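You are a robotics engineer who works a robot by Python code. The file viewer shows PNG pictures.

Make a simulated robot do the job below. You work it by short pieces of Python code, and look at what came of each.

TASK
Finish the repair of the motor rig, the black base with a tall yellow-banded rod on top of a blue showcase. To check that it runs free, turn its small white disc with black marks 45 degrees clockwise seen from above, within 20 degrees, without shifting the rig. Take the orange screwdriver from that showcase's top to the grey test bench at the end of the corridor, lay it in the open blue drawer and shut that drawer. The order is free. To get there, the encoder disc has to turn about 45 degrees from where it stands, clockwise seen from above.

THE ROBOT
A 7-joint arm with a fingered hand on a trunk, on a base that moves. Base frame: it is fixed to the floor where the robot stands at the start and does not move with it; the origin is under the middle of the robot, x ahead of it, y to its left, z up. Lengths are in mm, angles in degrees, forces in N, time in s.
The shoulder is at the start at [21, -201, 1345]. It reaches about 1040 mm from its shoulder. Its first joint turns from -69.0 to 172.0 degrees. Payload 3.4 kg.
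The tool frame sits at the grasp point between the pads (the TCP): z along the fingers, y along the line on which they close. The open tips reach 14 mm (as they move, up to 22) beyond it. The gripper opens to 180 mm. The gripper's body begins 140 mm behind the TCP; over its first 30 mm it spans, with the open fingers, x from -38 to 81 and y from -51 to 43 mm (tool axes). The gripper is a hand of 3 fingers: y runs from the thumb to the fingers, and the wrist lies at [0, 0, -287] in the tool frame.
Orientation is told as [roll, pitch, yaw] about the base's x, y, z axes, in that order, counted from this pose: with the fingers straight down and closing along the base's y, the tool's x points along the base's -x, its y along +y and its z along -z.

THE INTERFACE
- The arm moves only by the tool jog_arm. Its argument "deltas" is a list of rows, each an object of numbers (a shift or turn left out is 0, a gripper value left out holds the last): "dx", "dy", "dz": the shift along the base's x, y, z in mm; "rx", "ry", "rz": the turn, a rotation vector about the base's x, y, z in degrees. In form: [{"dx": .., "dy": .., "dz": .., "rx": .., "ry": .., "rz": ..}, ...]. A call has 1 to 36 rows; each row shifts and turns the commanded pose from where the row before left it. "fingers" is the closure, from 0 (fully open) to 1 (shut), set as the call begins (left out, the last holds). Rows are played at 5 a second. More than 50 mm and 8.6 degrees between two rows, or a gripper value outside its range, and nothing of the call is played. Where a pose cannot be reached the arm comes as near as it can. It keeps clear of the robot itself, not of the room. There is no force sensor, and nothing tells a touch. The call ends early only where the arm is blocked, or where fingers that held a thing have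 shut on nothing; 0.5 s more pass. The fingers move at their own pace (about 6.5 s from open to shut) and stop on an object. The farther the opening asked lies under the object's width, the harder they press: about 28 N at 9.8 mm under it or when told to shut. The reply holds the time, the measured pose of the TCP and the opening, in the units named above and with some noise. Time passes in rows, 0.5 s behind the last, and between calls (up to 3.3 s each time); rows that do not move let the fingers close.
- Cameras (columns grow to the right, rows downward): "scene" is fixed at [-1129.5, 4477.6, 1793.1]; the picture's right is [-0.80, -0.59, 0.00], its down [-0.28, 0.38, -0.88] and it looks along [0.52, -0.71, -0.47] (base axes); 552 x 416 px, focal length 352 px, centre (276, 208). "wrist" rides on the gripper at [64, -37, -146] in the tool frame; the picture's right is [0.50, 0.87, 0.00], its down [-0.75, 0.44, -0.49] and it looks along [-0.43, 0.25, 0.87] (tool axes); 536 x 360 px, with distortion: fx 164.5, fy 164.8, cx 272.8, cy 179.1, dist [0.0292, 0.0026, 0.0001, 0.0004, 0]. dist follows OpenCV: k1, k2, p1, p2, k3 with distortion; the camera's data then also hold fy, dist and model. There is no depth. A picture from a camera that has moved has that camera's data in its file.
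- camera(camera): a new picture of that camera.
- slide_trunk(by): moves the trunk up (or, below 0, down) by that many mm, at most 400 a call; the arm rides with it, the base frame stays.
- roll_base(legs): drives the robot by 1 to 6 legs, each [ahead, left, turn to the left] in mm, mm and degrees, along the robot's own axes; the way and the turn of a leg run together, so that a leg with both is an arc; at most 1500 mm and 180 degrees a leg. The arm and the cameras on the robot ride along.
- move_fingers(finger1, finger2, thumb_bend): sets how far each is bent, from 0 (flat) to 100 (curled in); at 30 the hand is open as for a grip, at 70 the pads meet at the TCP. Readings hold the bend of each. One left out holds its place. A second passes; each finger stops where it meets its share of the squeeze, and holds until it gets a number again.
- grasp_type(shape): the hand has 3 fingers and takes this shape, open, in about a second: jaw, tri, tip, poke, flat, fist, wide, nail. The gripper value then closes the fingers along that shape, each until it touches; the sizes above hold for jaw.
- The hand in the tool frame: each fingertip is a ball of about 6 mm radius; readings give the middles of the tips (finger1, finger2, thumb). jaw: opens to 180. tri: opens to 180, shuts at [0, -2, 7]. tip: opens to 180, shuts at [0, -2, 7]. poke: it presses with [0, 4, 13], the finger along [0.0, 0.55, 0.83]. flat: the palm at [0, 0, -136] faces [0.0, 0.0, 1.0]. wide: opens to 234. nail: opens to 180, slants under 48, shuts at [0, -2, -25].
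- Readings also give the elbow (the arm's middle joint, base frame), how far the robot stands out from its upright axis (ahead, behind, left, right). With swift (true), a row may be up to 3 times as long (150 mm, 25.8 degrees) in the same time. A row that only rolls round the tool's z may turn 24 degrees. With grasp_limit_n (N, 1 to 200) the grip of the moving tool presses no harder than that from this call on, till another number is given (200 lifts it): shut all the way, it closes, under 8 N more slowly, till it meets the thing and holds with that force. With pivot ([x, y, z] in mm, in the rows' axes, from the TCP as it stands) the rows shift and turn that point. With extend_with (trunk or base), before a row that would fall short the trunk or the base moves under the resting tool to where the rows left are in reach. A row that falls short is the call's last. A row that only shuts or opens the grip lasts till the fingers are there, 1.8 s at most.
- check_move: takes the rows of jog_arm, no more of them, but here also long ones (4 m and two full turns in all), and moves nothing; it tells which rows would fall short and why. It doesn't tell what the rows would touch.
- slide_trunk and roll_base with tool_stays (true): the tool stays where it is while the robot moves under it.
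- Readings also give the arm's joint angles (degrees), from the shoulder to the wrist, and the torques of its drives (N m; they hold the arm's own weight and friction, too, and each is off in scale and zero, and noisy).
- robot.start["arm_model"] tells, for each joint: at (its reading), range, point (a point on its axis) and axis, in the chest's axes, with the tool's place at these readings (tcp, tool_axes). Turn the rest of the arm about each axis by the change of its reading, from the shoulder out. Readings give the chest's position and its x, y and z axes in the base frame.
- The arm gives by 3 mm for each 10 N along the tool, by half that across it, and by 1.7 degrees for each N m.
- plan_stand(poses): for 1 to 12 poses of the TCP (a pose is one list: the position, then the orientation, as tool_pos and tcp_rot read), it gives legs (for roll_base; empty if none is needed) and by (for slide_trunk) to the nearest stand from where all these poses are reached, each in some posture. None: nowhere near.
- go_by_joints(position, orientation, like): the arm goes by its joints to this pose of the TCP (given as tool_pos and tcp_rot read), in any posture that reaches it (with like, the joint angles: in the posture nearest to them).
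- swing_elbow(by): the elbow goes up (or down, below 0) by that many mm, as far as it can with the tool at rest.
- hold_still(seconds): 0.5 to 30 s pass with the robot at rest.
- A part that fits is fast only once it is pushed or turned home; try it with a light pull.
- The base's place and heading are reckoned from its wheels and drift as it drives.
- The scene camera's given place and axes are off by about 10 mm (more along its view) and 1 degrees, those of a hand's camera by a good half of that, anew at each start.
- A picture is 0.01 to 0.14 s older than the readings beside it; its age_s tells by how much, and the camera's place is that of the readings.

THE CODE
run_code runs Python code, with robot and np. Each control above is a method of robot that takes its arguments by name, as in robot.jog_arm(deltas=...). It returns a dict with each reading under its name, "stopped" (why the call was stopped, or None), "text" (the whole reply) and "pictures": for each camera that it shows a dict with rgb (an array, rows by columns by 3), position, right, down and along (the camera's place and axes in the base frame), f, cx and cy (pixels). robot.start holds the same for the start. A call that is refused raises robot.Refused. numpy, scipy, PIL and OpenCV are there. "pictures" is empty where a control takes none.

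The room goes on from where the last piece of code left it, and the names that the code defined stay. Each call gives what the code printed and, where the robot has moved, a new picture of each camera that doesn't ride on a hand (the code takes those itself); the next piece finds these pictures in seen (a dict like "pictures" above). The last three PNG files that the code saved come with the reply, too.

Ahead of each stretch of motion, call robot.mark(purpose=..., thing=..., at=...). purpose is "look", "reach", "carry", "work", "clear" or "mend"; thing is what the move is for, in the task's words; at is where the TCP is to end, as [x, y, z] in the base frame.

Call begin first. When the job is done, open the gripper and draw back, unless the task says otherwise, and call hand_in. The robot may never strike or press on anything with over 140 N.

Request:
begin()

```text
The code runs in /workdir/runs/start0.
time_s: 0.0
tool_pos: [351.8, -492.2, 1464.6]
tcp_rot: [0.0, 0.0, 0.1]
finger_gap: 180.0
shape: jaw
bend: [30.0, 30.0, 30.0]
fingertips: [[82.2, 47.9, 7.5], [-82.2, 48.4, 7.1], [-0.5, -96.3, 7.5]]
joint angles: [127.4, -10.5, 64.5, 93.0, 47.6, 114.0, -10.7]
joint torques: [15.89, -2.67, -7.31, -5.21, 0.69, -0.01, 0.12]
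elbow: [317.4, -159.7, 1588.4]
trunk travel left (down, up): [-451.0, 91.0]
robot x, y, heading: [-0.6, -0.7, -0.1]
stands out: [445.0, 256.0, 236.0, 596.0]
chest position: [5.8, -5.3, 1344.3]
chest axes: [[1.0, 0.0, -0.007], [0.0, 1.0, 0.0038], [0.007, -0.0038, 1.0]]
at 0 s; pictures: scene
```

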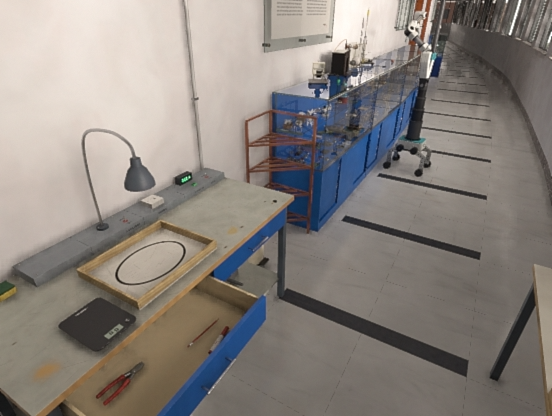

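```python
import numpy as np, json
from PIL import Image
print({k:v for k,v in robot.start.items() if k not in('pictures',)})
r=robot.camera(camera='wrist'); print(r['text'])
p=r['pictures']['wrist']; print({k:v for k,v in p.items() if k!='rgb'})
Image.fromarray(p['rgb']).resize((1608,1080),Image.LANCZOS).save('w0.png')
W0=p
r=robot.camera(camera='scene')
p=r['pictures']['scene']; S0=p; print({k:v for k,v in p.items() if k!='rgb'})
Image.fromarray(p['rgb']).resize((1656,1248),Image.LANCZOS).save('s0.png')
Image.fromarray(p['rgb']).crop((290,0,470,190)).resize((1260,1330),Image.LANCZOS).save('s0c.png')
```

```text
{'stopped': None, 'text': 'time_s: 0.0\ntool_pos: [351.8, -492.2, 1464.6]\ntcp_rot: [0.0, 0.0, 0.1]\nfinger_gap: 180.0\nshape: jaw\nbend: [30.0, 30.0, 30.0]\nfingertips: [[82.2, 47.9, 7.5], [-82.2, 48.4, 7.1], [-0.5, -96.3, 7.5]]\njoint angles: [127.4, -10.5, 64.5, 93.0, 47.6, 114.0, -10.7]\njoint torques: [15.89, -2.67, -7.31, -5.21, 0.69, -0.01, 0.12]\nelbow: [317.4, -159.7, 1588.4]\ntrunk travel left (down, up): [-451.0, 91.0]\nrobot x, y, heading: [-0.6, -0.7, -0.1]\nstands out: [445.0, 256.0, 236.0, 596.0]\nchest position: [5.8, -5.3, 1344.3]\nchest axes: [[1.0, 0.0, -0.007], [0.0, 1.0, 0.0038], [0.007, -0.0038, 1.0]]', 'time_s': 0.0, 'tool_pos': [351.8, -492.2, 1464.6], 'tcp_rot': [0.0, 0.0, 0.1], 'finger_gap': 180.0, 'shape': 'jaw', 'bend': [30.0, 30.0, 30.0], 'fingertips': [[82.2, 47.9, 7.5], [-82.2, 48.4, 7.1], [-0.5, -96.3, 7.5]], 'joint angles': [127.4, -10.5, 64.5, 93.0, 47.6, 114.0, -10.7], 'joint torques': [15.89, -2.67, -7.31, -5.21, 0.69, -0.01, 0.12], 'elbow': [317.4, -159.7, 1588.4], 'trunk travel left (down, up)': [-451.0, 91.0], 'robot x, y, heading': [-0.6, -0.7, -0.1], 'stands out': [445.0, 256.0, 236.0, 596.0], 'chest position': [5.8, -5.3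, 1344.3], 'chest axes': [[1.0, 0.0, -0.007], [0.0, 1.0, 0.0038], [0.007, -0.0038, 1.0]], 'arm_model': {'at': [127.44, -10.47, 64.5, 93.01, 47.65, 114.02, -10.69], 'range': [[-66.0, 170.0], [-23.0, 147.0], [-147.0, 147.0], [2.0, 144.0], [-164.0, 164.0], [-115.0, 115.0], [-172.0, 172.0]], 'point': [[16.8, -121.0, 1.0], [16.8, -195.9, 1.3], [106.7, -174.7, 70.5], [312.4, -153.6, 246.1], [317.4, -250.8, 312.9], [340.8, -479.1, 413.3], [341.3, -479.6, 358.3]], 'axis': [[0.0, -1.0, 0.0038], [0.6099, -0.003, -0.7925], [0.7793, 0.1839, 0.599], [0.6124, -0.4259, -0.666], [-0.1733, -0.8943, 0.4125], [0.9826, -0.1855, 0.0107], [0.0094, -0.0079, -0.9999]], 'slides': [False, False, False, False, False, False, False], 'tcp': [343.5, -481.4, 126.1], 'tool_axes': [[-1.0, 0.0001, -0.0094], [0.0002, 1.0, -0.0079], [0.0094, -0.0079, -0.9999]]}}
taken
{'position': array([ 288. , -528.8, 1610.9]), 'right': array([-5.000e-01,  8.661e-01, -8.000e-04]), 'down': array([0.7531, 0.4353, 0.4933]), 'along': array([ 0.4276,  0.246 , -0.8698]), 'f': 164.5, 'cx': 272.8, 'cy': 179.1, 'fy': 164.8, 'dist': array([0.0292, 0.0026, 0.0001, 0.0004, 0.    ]), 'model': 'radial', 'age_s': 0.118}
{'position': array([-1129.5,  4477.6,  1793.1]), 'right': array([-0.8045, -0.594 ,  0.    ]), 'down': array([-0.2792,  0.3781, -0.8826]), 'along': array([ 0.5242, -0.7101, -0.47  ]), 'f': 352.0, 'cx': 276.0, 'cy': 208.0, 'age_s': 0.109}
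at 0 s; pictures: w0.png, s0.png, s0c.png
```

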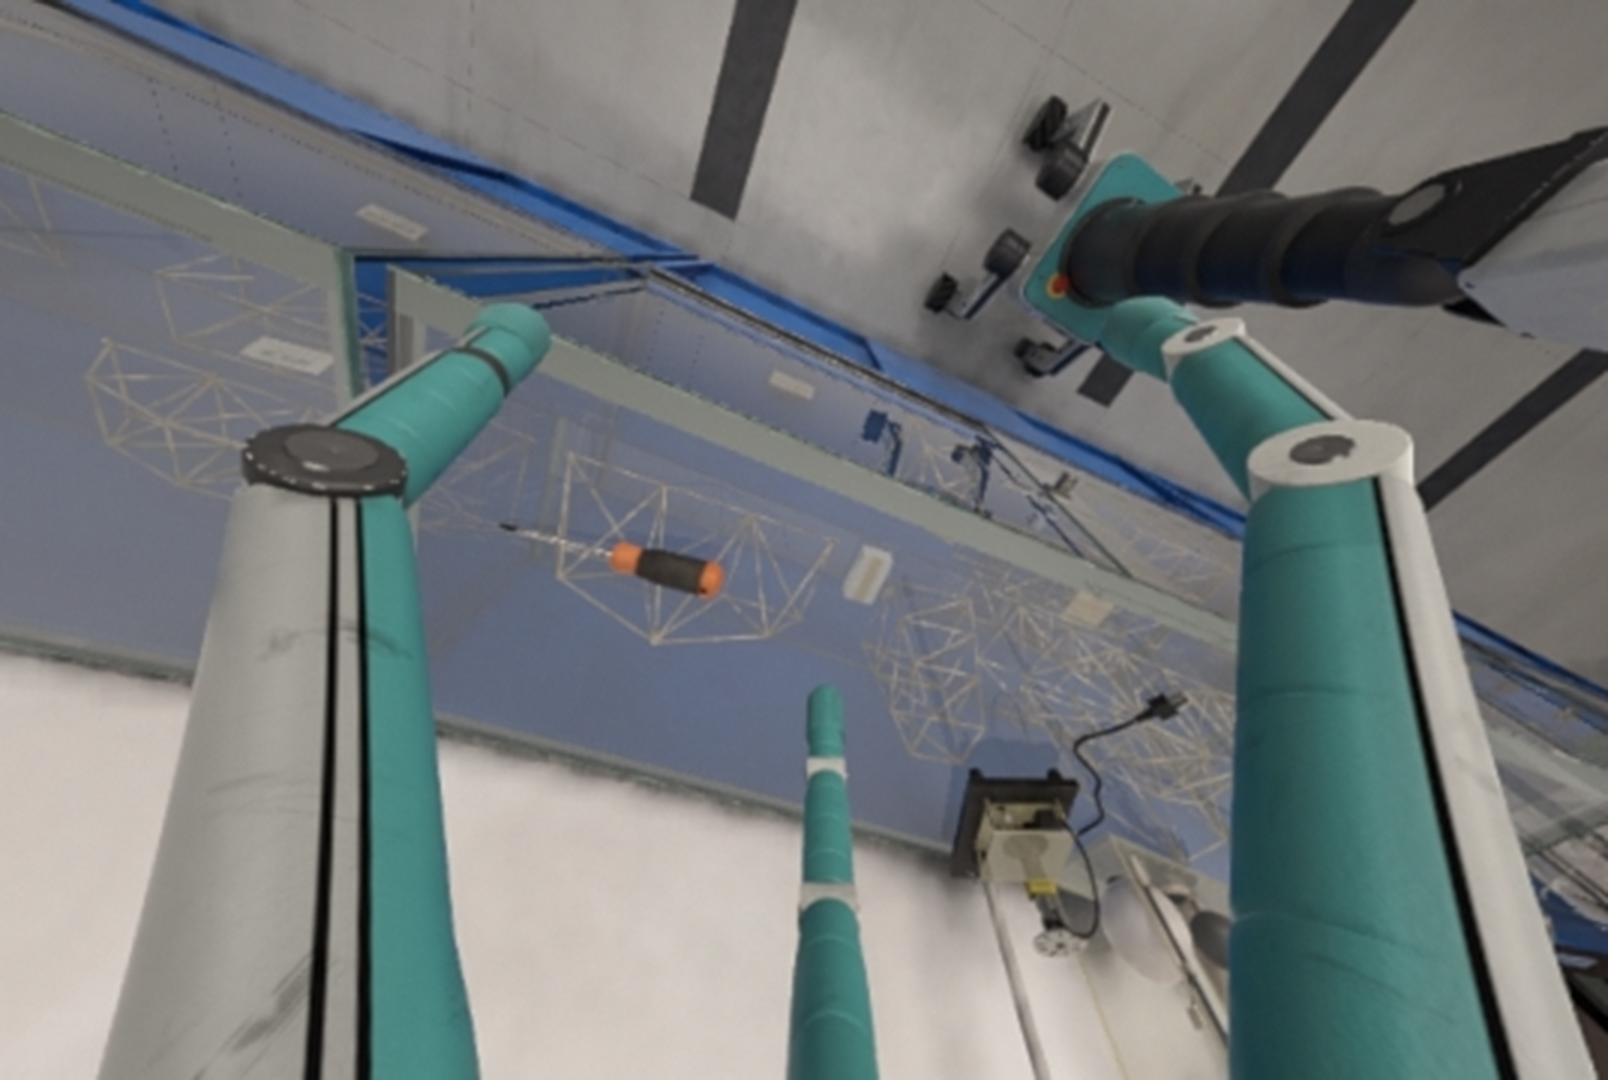

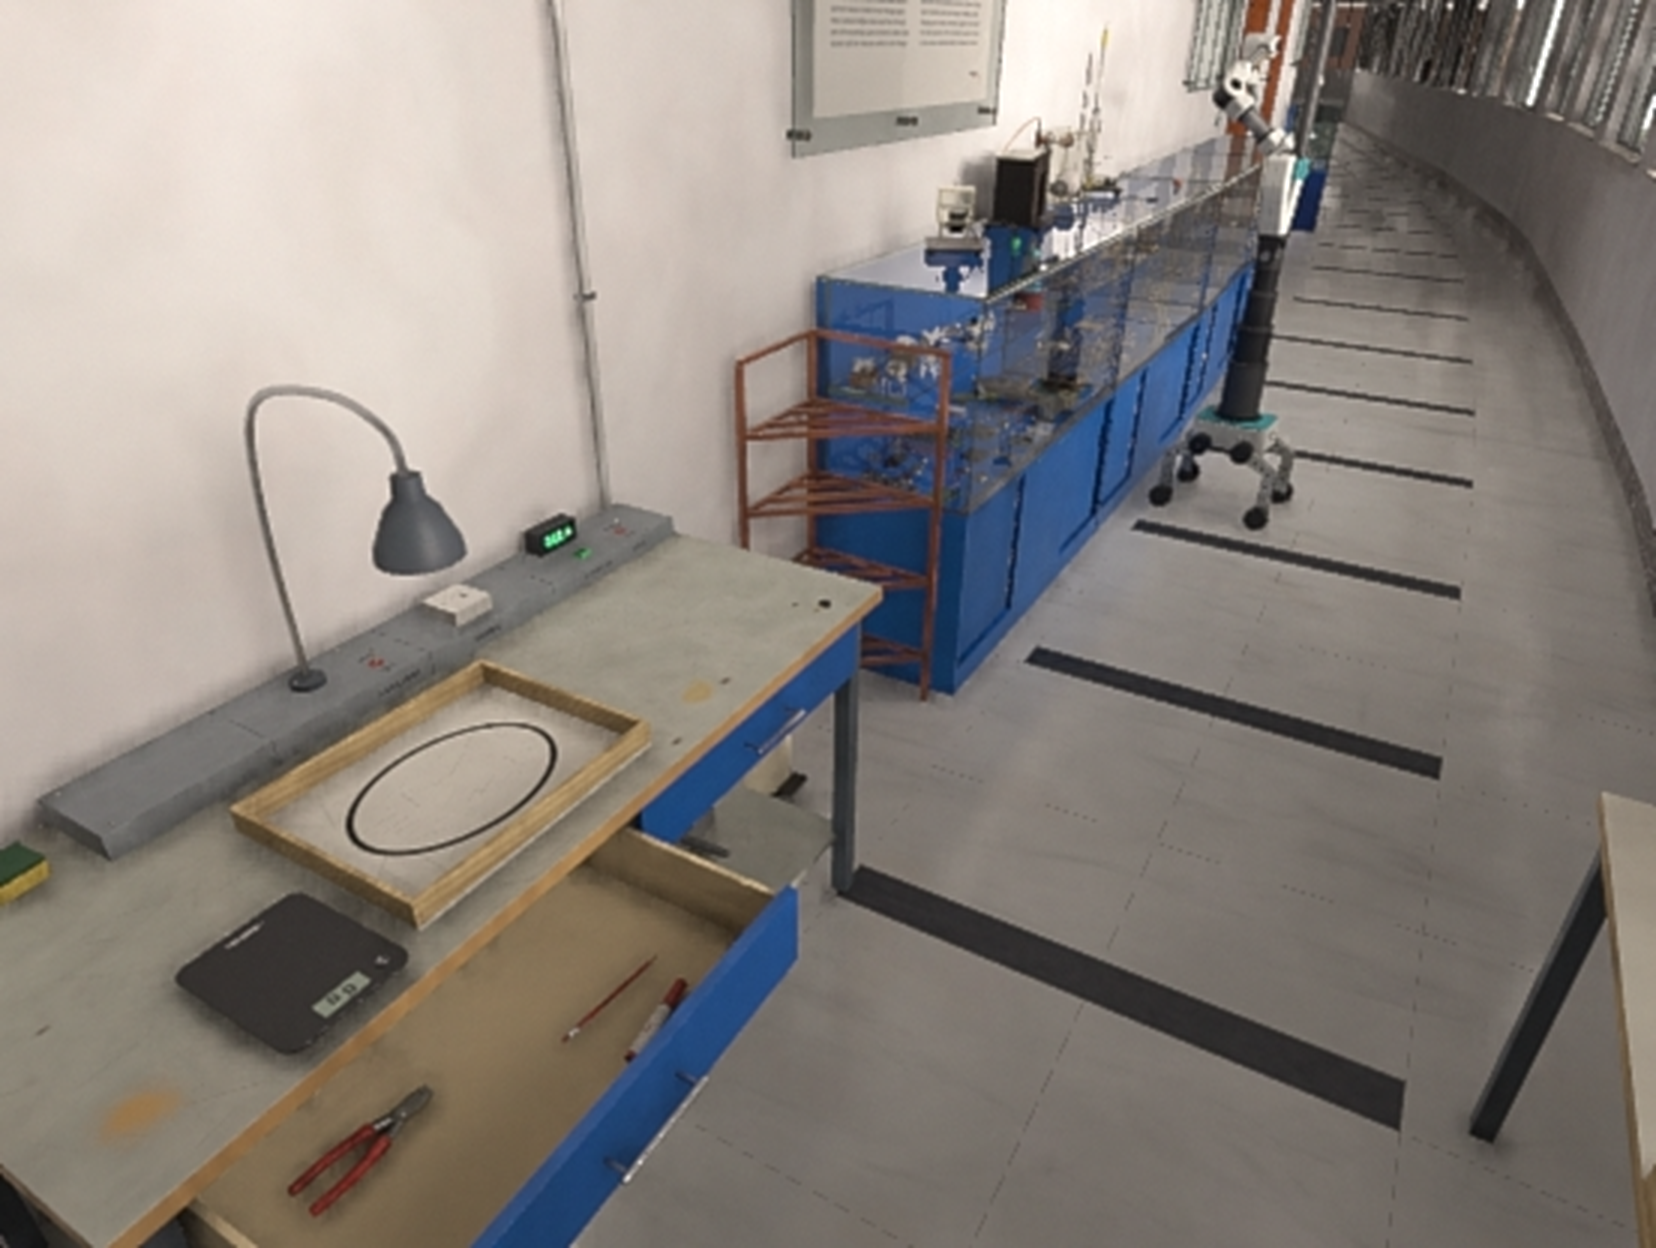

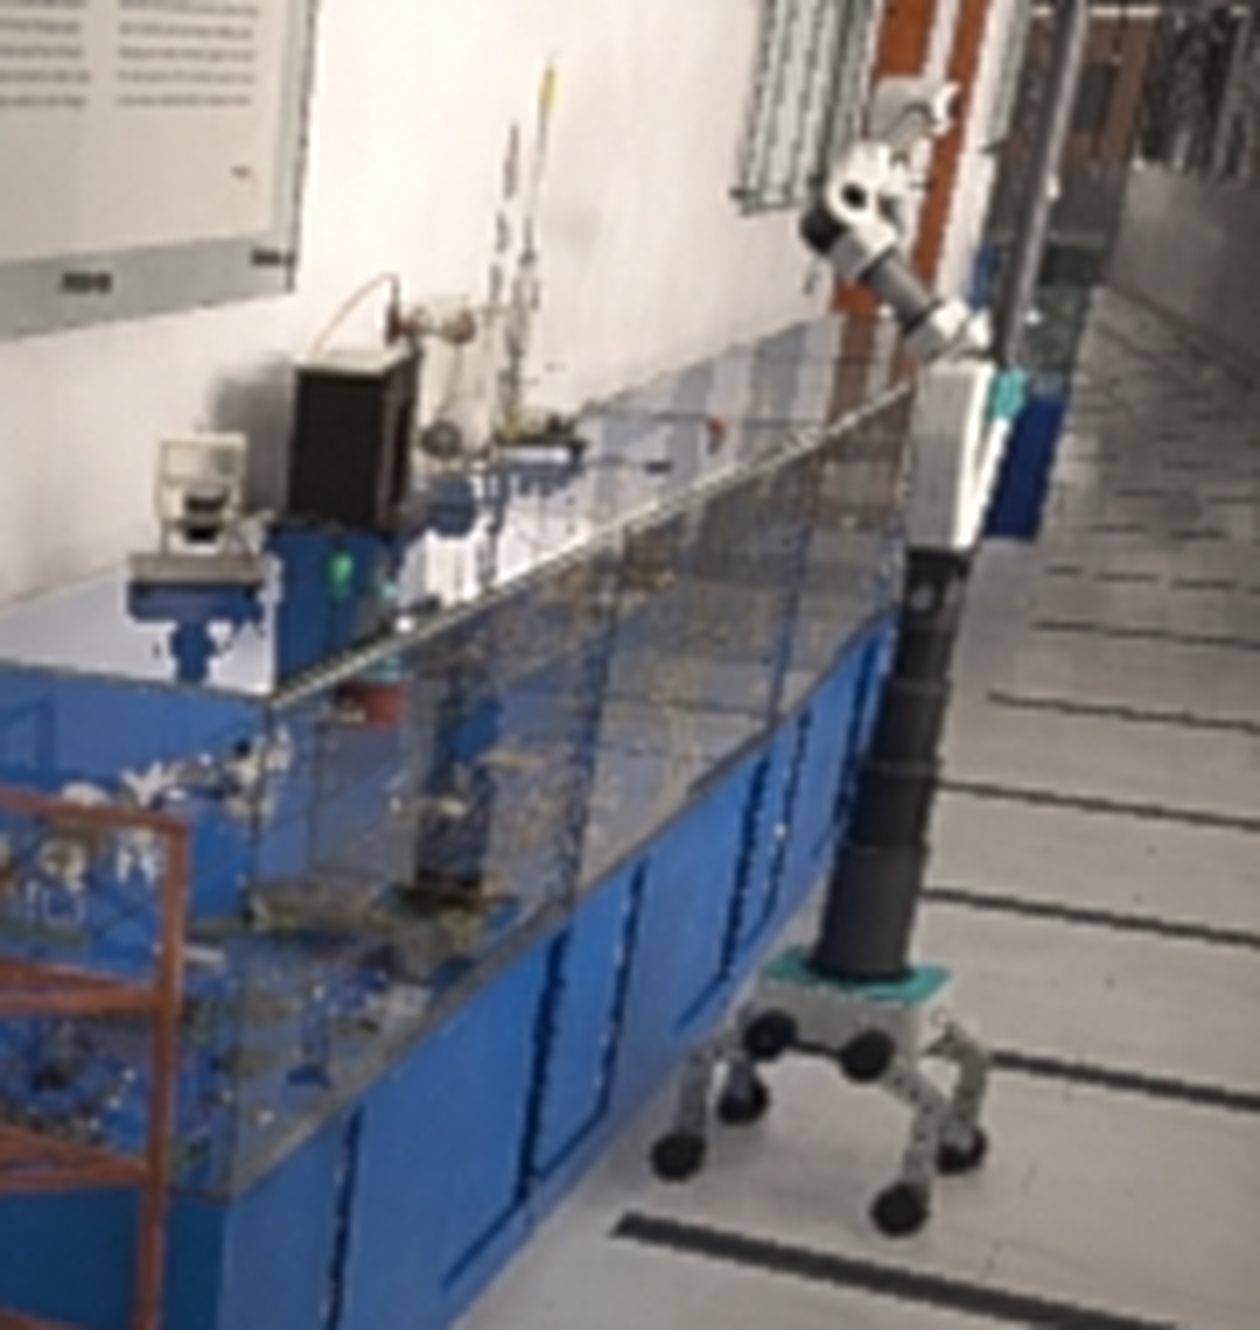

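```python
import cv2
from scipy.spatial.transform import Rotation as Rot
np.set_printoptions(precision=3,suppress=True,linewidth=150)
def camR(p):
    M=np.array([p['right'],p['down'],p['along']],float).T
    u,s,vt=np.linalg.svd(M); return u@vt
def Kd(p):
    return np.array([[p['f'],0,p['cx']],[0,p.get('fy',p['f']),p['cy']],[0,0,1.]]), np.array(p.get('dist',np.zeros(5)),float)
def ray(p,u,v):
    K,d=Kd(p)
    x=cv2.undistortPointsIter(np.array([[[u,v]]],float),K,d,None,None,(3,100,1e-9))[0,0]
    r=camR(p)@np.array([x[0],x[1],1]); return r/np.linalg.norm(r)
def onz(p,u,v,z):
    r=ray(p,u,v); o=np.array(p['position']); return o+r*(z-o[2])/r[2]
def onplane(p,u,v,ax,val):
    r=ray(p,u,v); o=np.array(p['position']); return o+r*(val-o[ax])/r[ax]
def proj(p,P):
    P=np.array(P,float); sh=P.shape[:-1]
    Q=(P.reshape(-1,3)-np.array(p['position']))@camR(p)
    K,d=Kd(p)
    z=np.maximum(Q[:,2],1e-3)
    x=Q[:,0]/z;y=Q[:,1]/z;r2=x*x+y*y
    k=1+d[0]*r2+d[1]*r2*r2+d[4]*r2**3
    xd=x*k+2*d[2]*x*y+d[3]*(r2+2*x*x); yd=y*k+d[2]*(r2+2*y*y)+2*d[3]*x*y
    return np.stack([K[0,0]*xd+K[0,2],K[1,1]*yd+K[1,2]],-1).reshape(sh+(2,))
def tri(obs):
    A=np.zeros((3,3));b=np.zeros(3)
    for p,u,v in obs:
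        r=ray(p,u,v);M=np.eye(3)-np.outer(r,r);A+=M;b+=M@np.array(p['position'])
    X=np.linalg.solve(A,b)
    return X,[proj(p,X)-np.array([u,v]) for p,u,v in obs]
def shot(cam='wrist',n=6):
    ps=[robot.camera(camera=cam)['pictures'][cam] for i in range(n)]
    p=dict(ps[-1]); p['rgb']=np.mean([q['rgb'].astype(float) for q in ps],0).round().astype(np.uint8)
    for k in('position','right','down','along'): p[k]=np.mean([q[k] for q in ps],0)
    return p
from PIL import ImageDraw
def crop(p,u0,v0,u1,v1,s,name,grid=10,pts=None):
    im=Image.fromarray(p['rgb']).crop((u0,v0,u1,v1)).resize(((u1-u0)*s,(v1-v0)*s),Image.BICUBIC)
    d=ImageDraw.Draw(im)
    for u in range(-(-u0//grid)*grid,u1,grid):
        x=(u-u0+.5)*s; d.line([x,0,x,8],fill='red'); d.text((x+2,8),str(u),fill='red')
        for v in range(-(-v0//grid)*grid,v1,grid):
            y=(v-v0+.5)*s; d.ellipse([x-1,y-1,x+1,y+1],fill='red')
    for v in range(-(-v0//grid)*grid,v1,grid):
        y=(v-v0+.5)*s; d.line([0,y,8,y],fill='red'); d.text((10,y-5),str(v),fill='red')
    if pts is not None:
        for u,v in pts:
            x=(u-u0+.5)*s;y=(v-v0+.5)*s; d.ellipse([x-2,y-2,x+2,y+2],fill='lime')
    im.save(name)
def ortho(p,z,x0,x1,y0,y1,s,name=None,grid=50):
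    # top view: +x up, +y left
    xs=np.arange(x1,x0,-1/s); ys=np.arange(y1,y0,-1/s)
    Y,X=np.meshgrid(ys,xs); uv=proj(p,np.stack([X,Y,X*0+z],-1)).astype(np.float32)
    a=cv2.remap(p['rgb'],uv[...,0],uv[...,1],cv2.INTER_CUBIC)
    im=Image.fromarray(a); d=ImageDraw.Draw(im)
    if grid:
      for x in range(int(np.ceil(x0/grid))*grid,int(x1),grid):
        d.text((2,(x1-x)*s-5),str(x),fill='red')
        for y in range(int(np.ceil(y0/grid))*grid,int(y1),grid):
            d.ellipse([(y1-y)*s-1.5,(x1-x)*s-1.5,(y1-y)*s+1.5,(x1-x)*s+1.5],fill='red')
      for y in range(int(np.ceil(y0/grid))*grid,int(y1),grid): d.text(((y1-y)*s-8,2),str(y),fill='red')
    if name: im.save(name)
    return im
def virt(p,target,fov,size=900,up=(0,0,1)):
    o=np.array(p['position']);a=np.array(target,float)-o;a/=np.linalg.norm(a)
    r=np.cross(a,up);r/=np.linalg.norm(r);dn=np.cross(a,r);f=size/2/np.tan(np.radians(fov/2))
    U,V=np.meshgrid(np.arange(size),np.arange(size))
    P=o+100*(a+((U-size/2)/f)[...,None]*r+((V-size/2)/f)[...,None]*dn)
    uv=proj(p,P).astype(np.float32)
    return dict(rgb=cv2.remap(p['rgb'],uv[...,0],uv[...,1],cv2.INTER_CUBIC),position=o,right=r,down=dn,along=a,f=f,cx=size/2,cy=size/2)
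W0=shot('wrist');S0=shot('scene')
crop(W0,300,215,420,360,9,'a.png')
crop(W0,155,160,255,215,12,'b.png')
crop(S0,335,0,425,90,13,'c.png')
print('screwdriver',tri([(W0,222,190),(S0,392,61)]))
print('plug',tri([(W0,387,235),(S0,383.5,66)]))
print('floor', onz(S0,316,230,0),onz(S0,347,213.5,0),onz(S0,378,172,0))
print('wheels',onz(S0,386.5,168,0),onz(S0,418,176,0))
for uv in [(238,87),(100,20),(417,175)]: print(onz(W0,*uv,0))
```

```text
screwdriver (array([ 591.388, -514.61 , 1289.   ]), [array([-4.805, 19.482]), array([2.788, 2.477])])
plug (array([ 505.178,    0.13 , 1271.857]), [array([-0.771, 17.679]), array([3.025, 3.11 ])])
floor [ 288.682 1903.433    0.   ] [ 195.889 1423.727    0.   ] [379.98 129.36   0.  ]
wheels [342.104 -79.014   0.   ] [-94.01 -49.52   0.  ]
[ 451.158 -777.284    0.   ]
[  578.188 -1761.549    -0.   ]
[ 253.609 1254.219   -0.   ]
at 0 s; pictures: a.png, b.png, c.png
```

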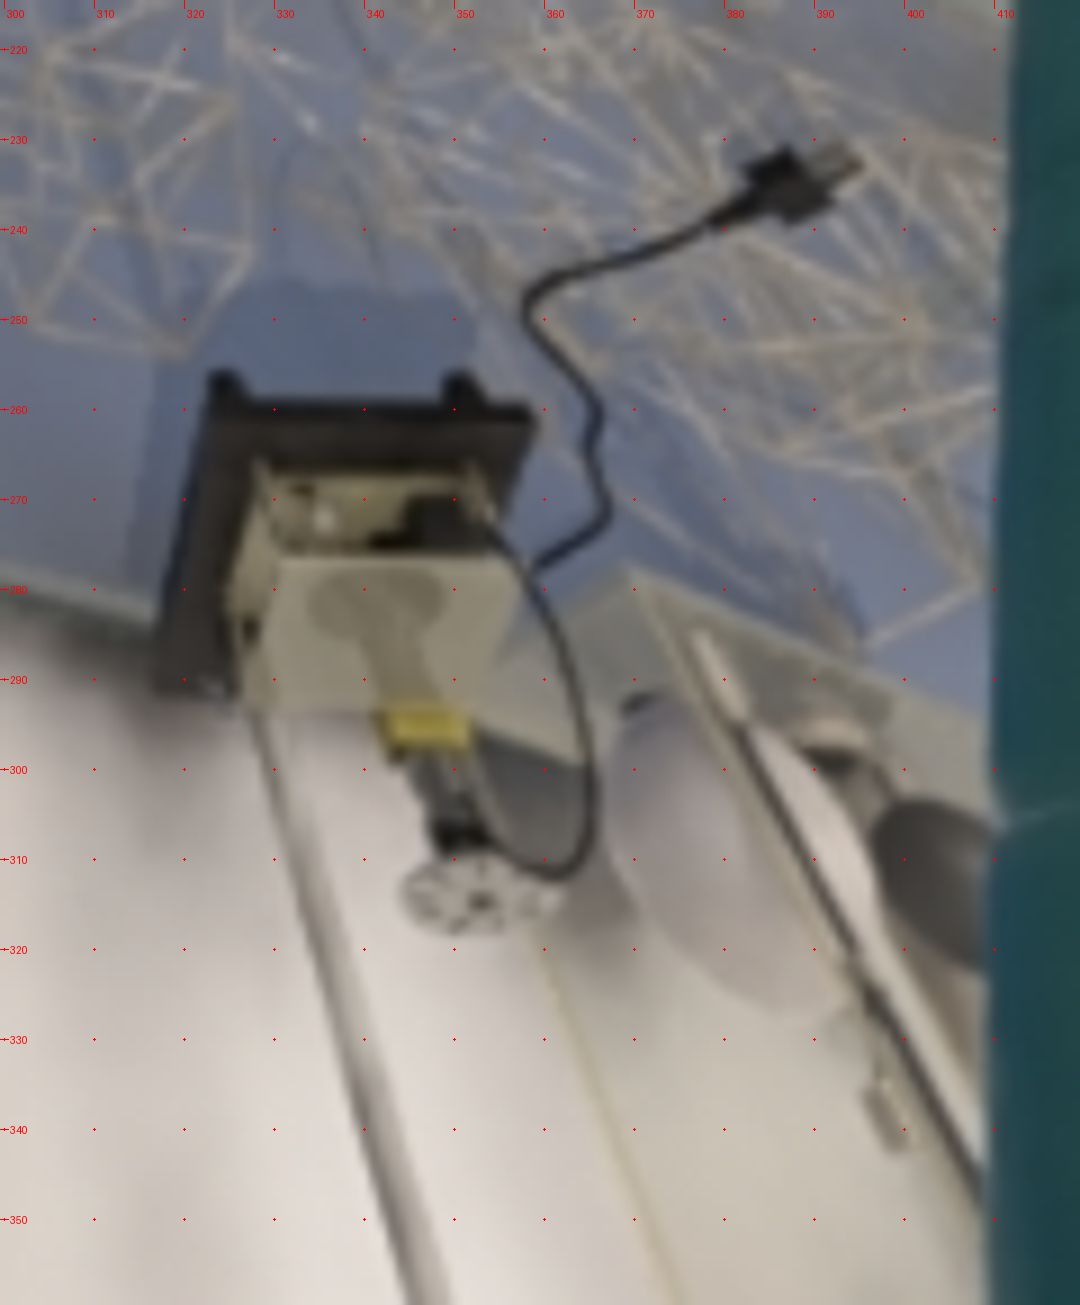

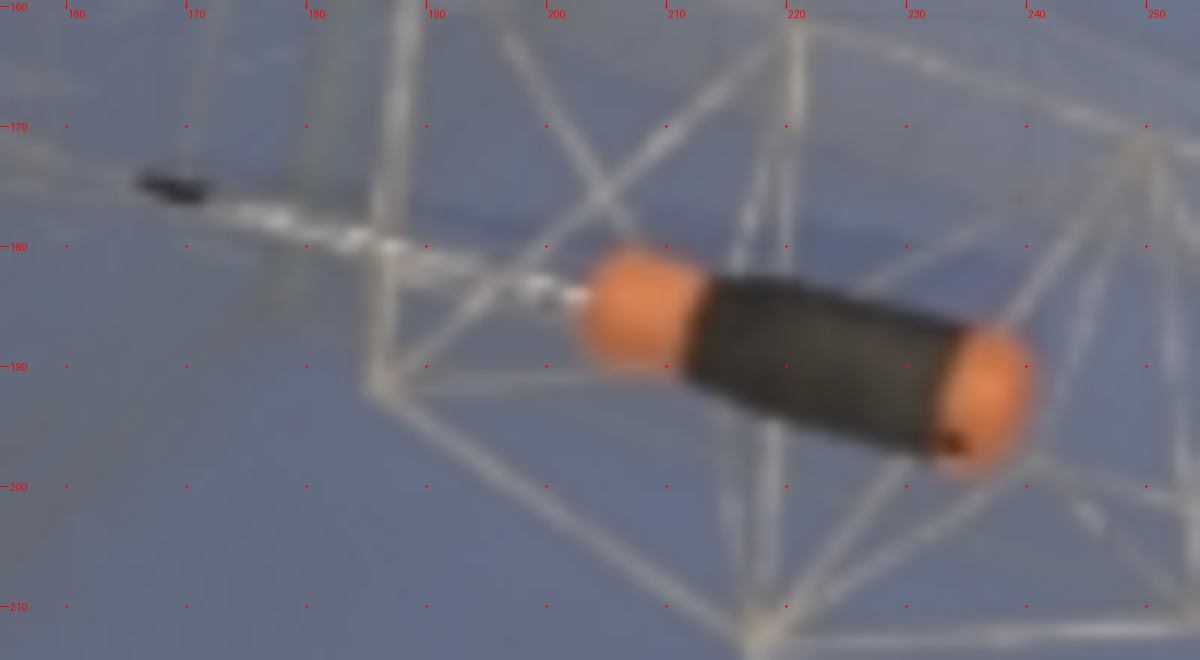

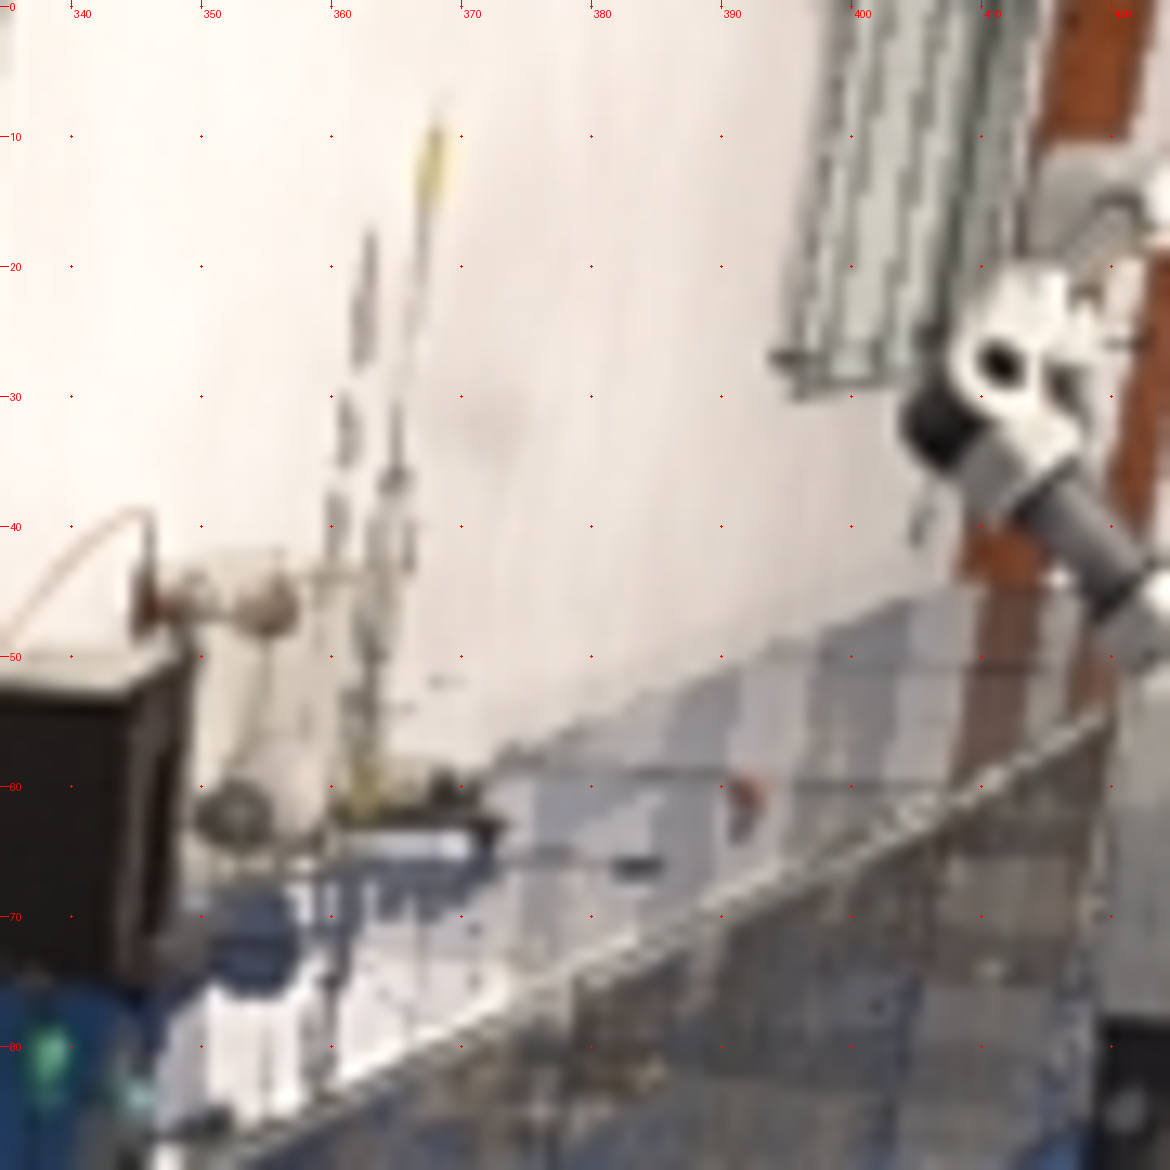

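```python
pts=[[317.4,-159.7,1588.4],[351.8,-492.2,1751.6],[434,-444,1457],[21,-201,1345],[5.8,-5.3,1344.3],[0,0,0],[0,0,400],[0,0,800],[0,0,1100]]
uv=proj(S0,pts);print(uv)
crop(S0,370,0,460,95,12,'a.png',pts=uv)
crop(S0,370,90,460,190,12,'b.png',pts=uv)
V=virt(W0,np.array(W0['position'])+ray(W0,345,295)*500,50); Image.fromarray(V['rgb']).save('c.png')
```

```text
[[410.967  40.24 ]
 [419.251  24.385]
 [407.073  50.528]
 [433.728  63.765]
 [430.347  65.423]
 [409.553 175.524]
 [415.226 146.069]
 [421.403 114.   ]
 [426.408  88.017]]
at 0 s; pictures: a.png, b.png, c.png
```

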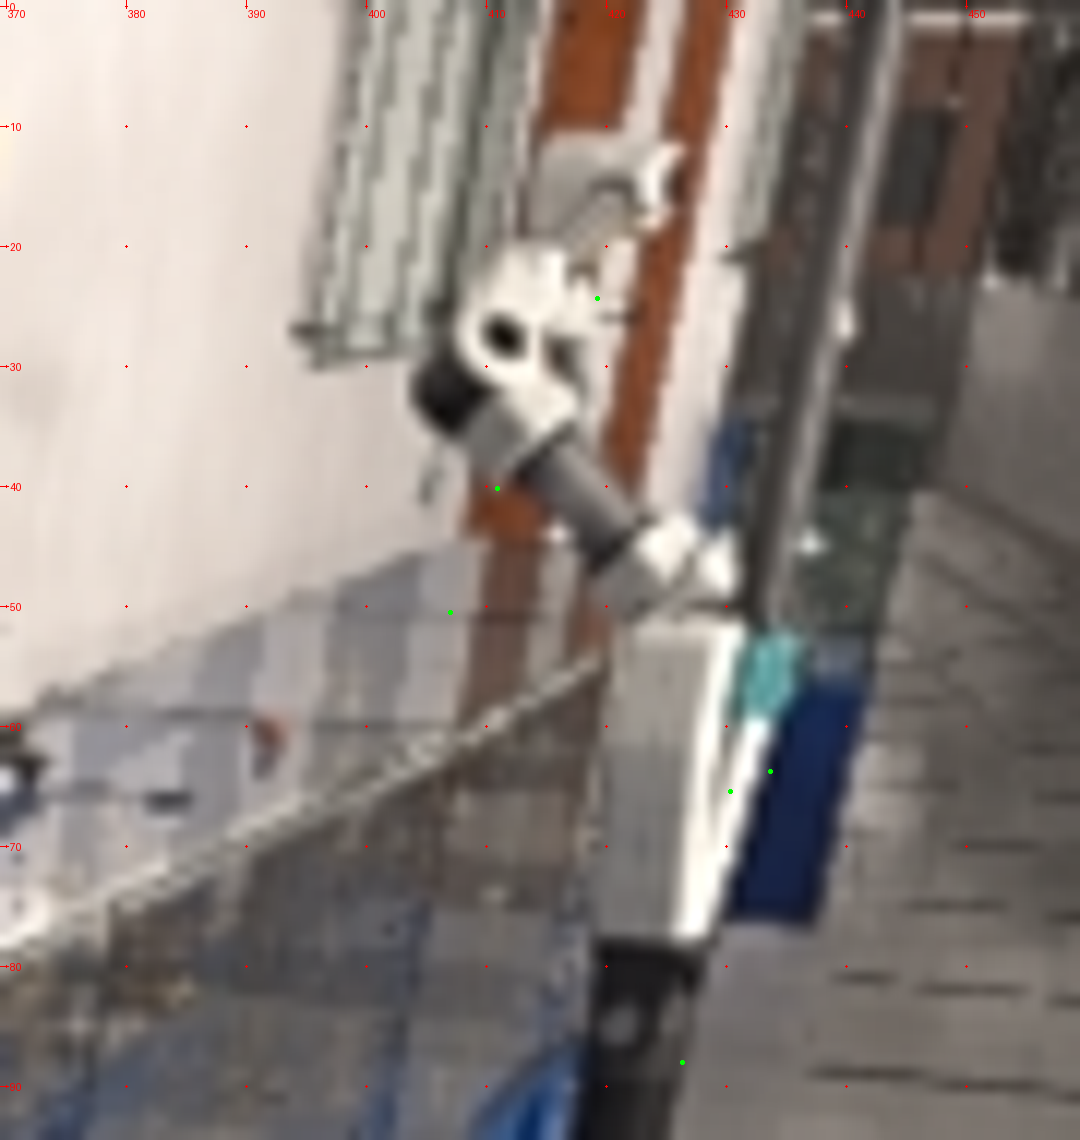

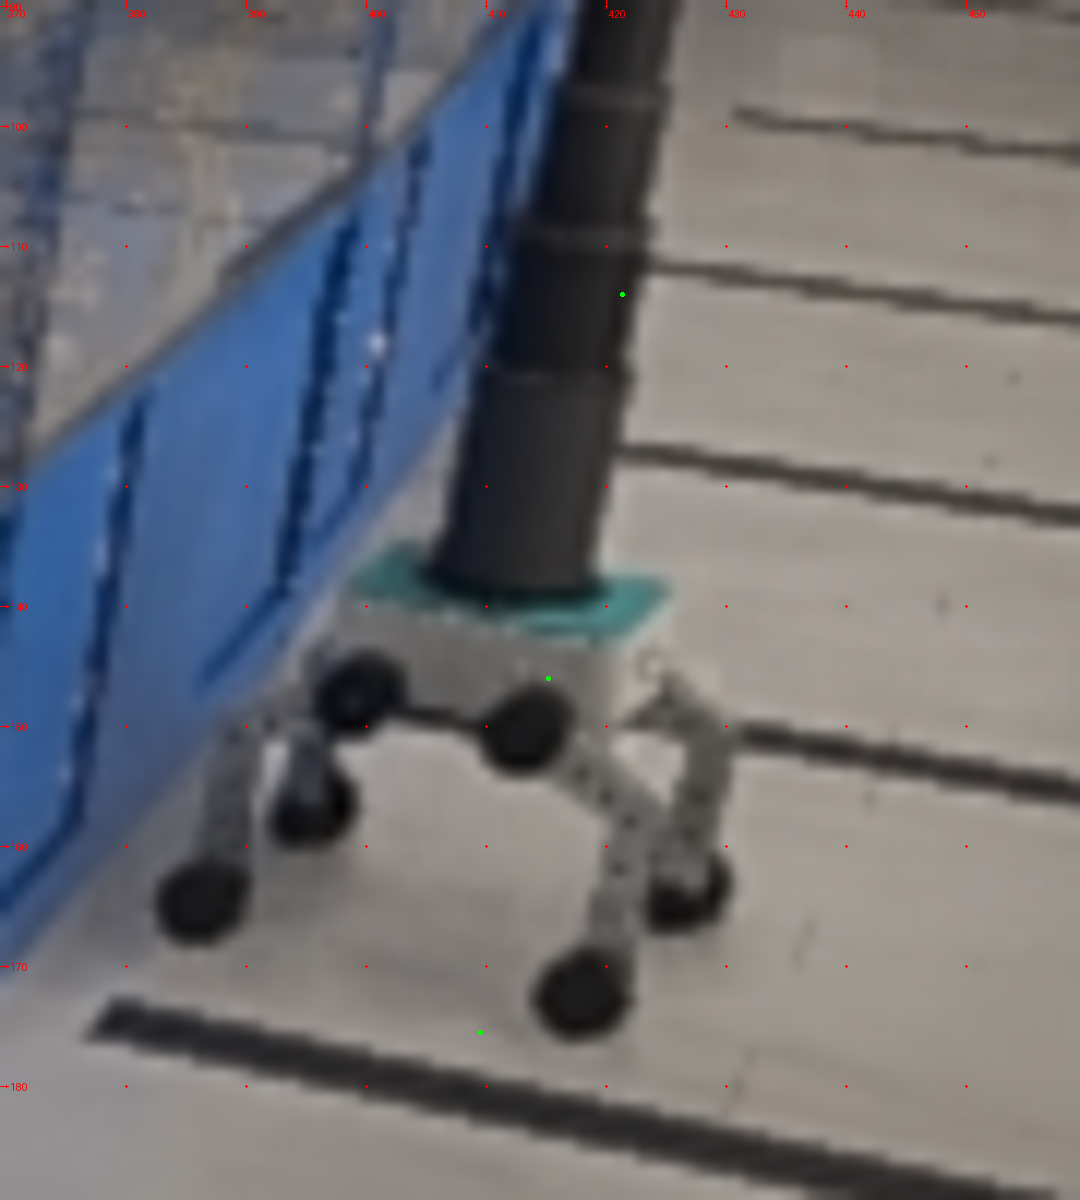

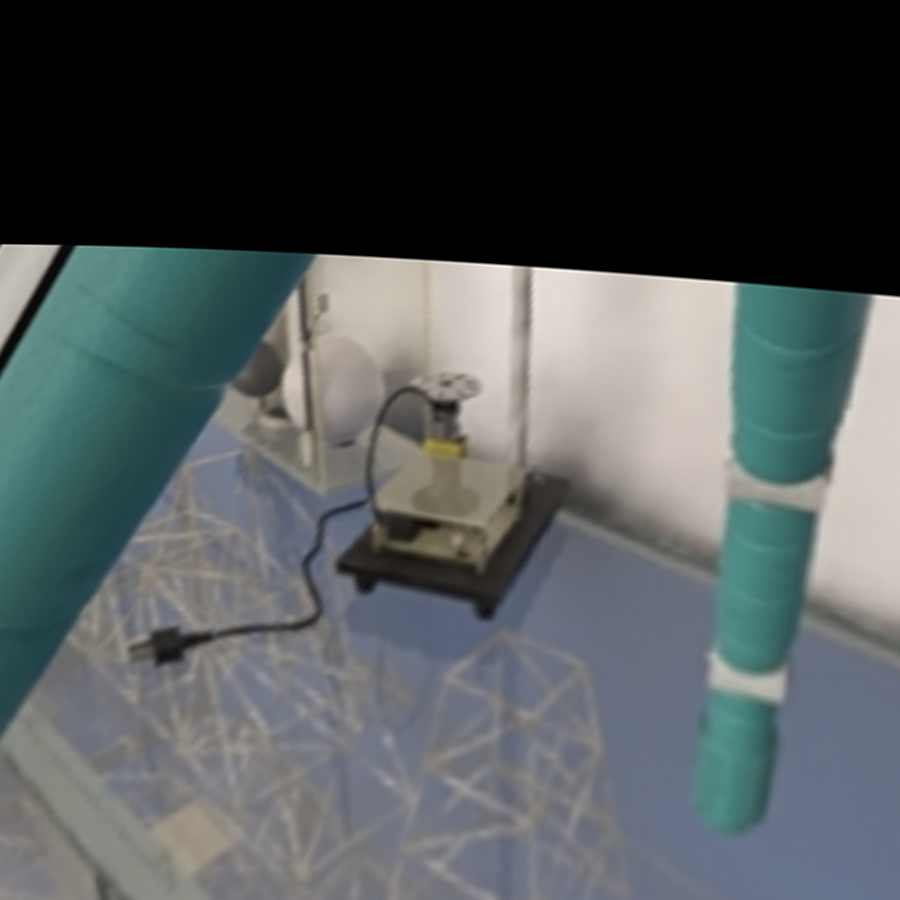

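```python
from scipy.optimize import least_squares
g=cv2.cvtColor(S0['rgb'],cv2.COLOR_RGB2GRAY)
g2=cv2.resize(g,None,fx=2,fy=2,interpolation=cv2.INTER_CUBIC)
L=cv2.createLineSegmentDetector().detect(g2)[0].reshape(-1,4); L=(L+.5)/2-.5
ln=np.hypot(L[:,0]-L[:,2],L[:,1]-L[:,3])
def adj(p,rv,dt=(0,0,0)):
    q=dict(p);R=Rot.from_rotvec(np.radians(rv)).as_matrix()@camR(p)
    q['right'],q['down'],q['along']=R.T; q['position']=np.array(p['position'])+dt; return q
vert=[]
for l,n in zip(L,ln):
    if n<22: continue
    N=np.cross(ray(S0,l[0],l[1]),ray(S0,l[2],l[3]));N/=np.linalg.norm(N)
    if abs(N[2])<0.05: vert.append((l,n)); print(l,n,np.degrees(N[2]))
kp=[([317.4,-159.7,1588.4],(407.5,31.5)),([434,-444,1457],(404.8,41.3)),([0,0,50],(406.5,164.1)),([351.8,-492.2,1751.6],(416.5,15.5))]
def res(x):
    q=adj(S0,x);r=[]
    for P,uv in kp: r+=list(proj(q,P)-uv)
    for l,n in vert:
        N=np.cross(ray(q,l[0],l[1]),ray(q,l[2],l[3]));N/=np.linalg.norm(N); r.append(N[2]*n*2)
    return r
s=least_squares(res,[0,0,0],loss='soft_l1',f_scale=.5,diff_step=1e-3);print(s.x,s.fun)
SRV=s.x;SC=adj(S0,SRV)
print('screwdriver',tri([(W0,222,189),(SC,392,60.7)]))
print('plug',tri([(W0,387,235),(SC,383.5,66)]))
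print('disc',tri([(W0,352.5,314),(SC,368.5,52)]))
print('foot',tri([(W0,351,256),(SC,371.5,65.5)]))
print('stripe', onz(SC,376.5,176,0),onz(SC,379.5,172.5,0),onz(W0,359,131,0),onz(W0,370,135.5,0))
```

```text
[510.681  34.246 521.096  -0.192] 35.978916 -1.1655779493106986
[498.632  31.071 508.009  -0.179] 32.625957 -1.9144187499713068
[518.29   -0.094 508.323  33.228] 34.780518 1.1617323716005554
[440.361  27.272 445.12    1.438] 26.268532 0.6583677163778212
[430.784  -0.161 422.738  41.346] 42.280266 0.9788107246411502
[335.089  -0.036 331.815  40.678] 40.844975 0.8161880867062558
[442.218  54.987 437.306  77.369] 22.914804 0.8701591733719041
[ 86.043 162.337 101.081 219.498] 59.106167 0.2673673381150181
[423.199 111.314 418.961 136.547] 25.5864 -1.4133335538856384
[443.252  -0.053 432.627  51.694] 52.82621 0.7912780754341594
[405.568  23.687 409.555  -0.023] 24.043022 -0.9146049382302441
[548.907  -0.114 533.092  47.322] 50.003628 1.0716407264353833
[535.588  -0.171 523.4    37.631] 39.71833 1.331331946471418
[ 97.895 217.803  82.475 158.999] 60.79194 -0.4845135034151941
[277.092 271.929 277.823 229.442] 42.493683 -0.7014692757336854
[263.27   41.315 263.068   0.057] 41.25869 -0.6616055426009603
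[535.372 303.967 497.09  380.451] 85.52982 1.2629071080140006
[542.882  46.637 550.847  21.989] 25.90278 0.07262159947006287
[184.317  -0.069 186.948  22.561] 22.782537 -0.700963690600135
[392.106 137.591 396.895 109.324] 28.669436 -0.563578741419504
[199.1   166.969 195.294 126.291] 40.85591 -0.8342261892395476
[524.954   0.028 513.92   34.868] 36.544838 1.714119788926503
[285.815 225.066 283.856 288.852] 63.815887 0.7593916223970393
[394.359  24.953 398.251  -0.025] 25.279284 -0.9626668616290861
[407.836 118.239 412.918  91.262] 27.451801 -0.6864554222779828
[362.658 171.412 367.771 134.38 ] 37.38328 -0.7112764509723659
[382.09  122.488 376.455 158.21 ] 36.16374 0.8526371208442304
[341.406 157.504 336.438 202.507] 45.27691 0.9826705156557302
[245.487 157.525 244.151 120.05 ] 37.49847 -0.3915209276689448
[488.305 376.369 534.028 281.393] 105.40893 -1.3693990443313773
[189.325  37.403 192.628  73.807] 36.55349 0.8372014888959683
[369.836 139.302 365.46  166.901] 27.943691 1.6065723881328051
[270.921   0.053 270.552  38.817] 38.766087 1.019152380469529
[265.235 296.313 265.25  318.813] 22.500006 0.7921948735002113
[184.615  34.416 180.325  -0.355] 35.034683 0.8646935496975164
[195.458 100.84  202.451 168.76 ] 68.278854 0.10688470242429761
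[330.806  30.697 332.661   6.896] 23.872442 -0.7953379429374299
[405.282 102.488 401.117 125.141] 23.033222 0.8367424307943688
[548.113  21.913 540.579  45.229] 24.502958 0.09989487224452799
[188.189   8.246 190.914  37.483] 29.36422 0.5645231420719012
[537.033  12.593 529.335  36.279] 24.9052 1.1085773820980815
[321.963 170.638 317.995 218.224] 47.751198 0.9265444877494261
[328.02   31.347 330.38    0.039] 31.396482 -0.84123804873448
[264.696   2.562 264.782  26.314] 23.752089 0.625090357134002
[282.702 226.288 282.057 255.676] 29.395336 0.5632907328664088
[ 0.749  1.252 -0.507] [ 0.772 -0.098 -0.567  0.531 -0.724  0.275  0.294 -0.168  0.016 -0.863 -0.014  1.557 -0.041  0.089 -0.15   0.906 -2.184 -0.449  0.036 -0.256  0.183
 -1.407 -0.17  -0.197 -0.271  1.179 -0.765  0.408 -0.824  0.677  0.306 -0.03   0.306  0.244 -0.107  0.252  0.073 -0.104  0.73   0.677  0.634  0.205
  1.36  -0.371 -0.039 -0.125 -0.964  0.302 -0.086  0.282 -0.111  0.079 -0.044]
screwdriver (array([ 580.482, -526.461, 1217.613]), [array([ 0.07 , -0.263]), array([-0.042, -0.039])])
plug (array([ 481.556,   27.845, 1212.55 ]), [array([-0.068,  0.884]), array([0.168, 0.173])])
disc (array([ 708.177,    3.133, 1355.368]), [array([-0.105, -0.837]), array([-0.051, -0.163])])
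foot (array([ 636.708,   17.806, 1202.525]), [array([-0.017,  1.327]), array([0.213, 0.317])])
stripe [201.    476.421   0.   ] [212.322 348.937   0.   ] [210.138 376.473   0.   ] [189.993 498.834   0.   ]
at 0 s; pictures: none, as the robot has not moved
```

```python
ortho(W0,1203,300,950,-800,300,1.3,'a.png')
ortho(SC,0,-2500,1000,-500,5000,0.28,'b.png',grid=250)
crop(SC,0,160,320,416,5,'c.png',grid=20)
print(onz(SC,281,298,0))
for uv in[(166,174.5),(203,185),(240.5,193.5),(221,182.8),(218,194.5)]: print(uv,onz(W0,*uv,1215))
for uv in[(344,314),(361,314),(353,314.7)]: print(uv,onz(W0,*uv,1355))
```

```text
[ -72.188 2927.765   -0.   ]
(166, 174.5) [ 614.267 -673.072 1215.   ]
(203, 185) [ 597.283 -577.217 1215.   ]
(240.5, 193.5) [ 571.23  -474.131 1215.   ]
(221, 182.8) [ 565.366 -536.294 1215.   ]
(218, 194.5) [ 607.062 -529.303 1215.   ]
(344, 314) [ 726.956  -14.306 1355.   ]
(361, 314) [ 698.283   29.729 1355.   ]
(353, 314.7) [ 715.159   12.235 1355.   ]
at 0 s; pictures: a.png, b.png, c.png
```

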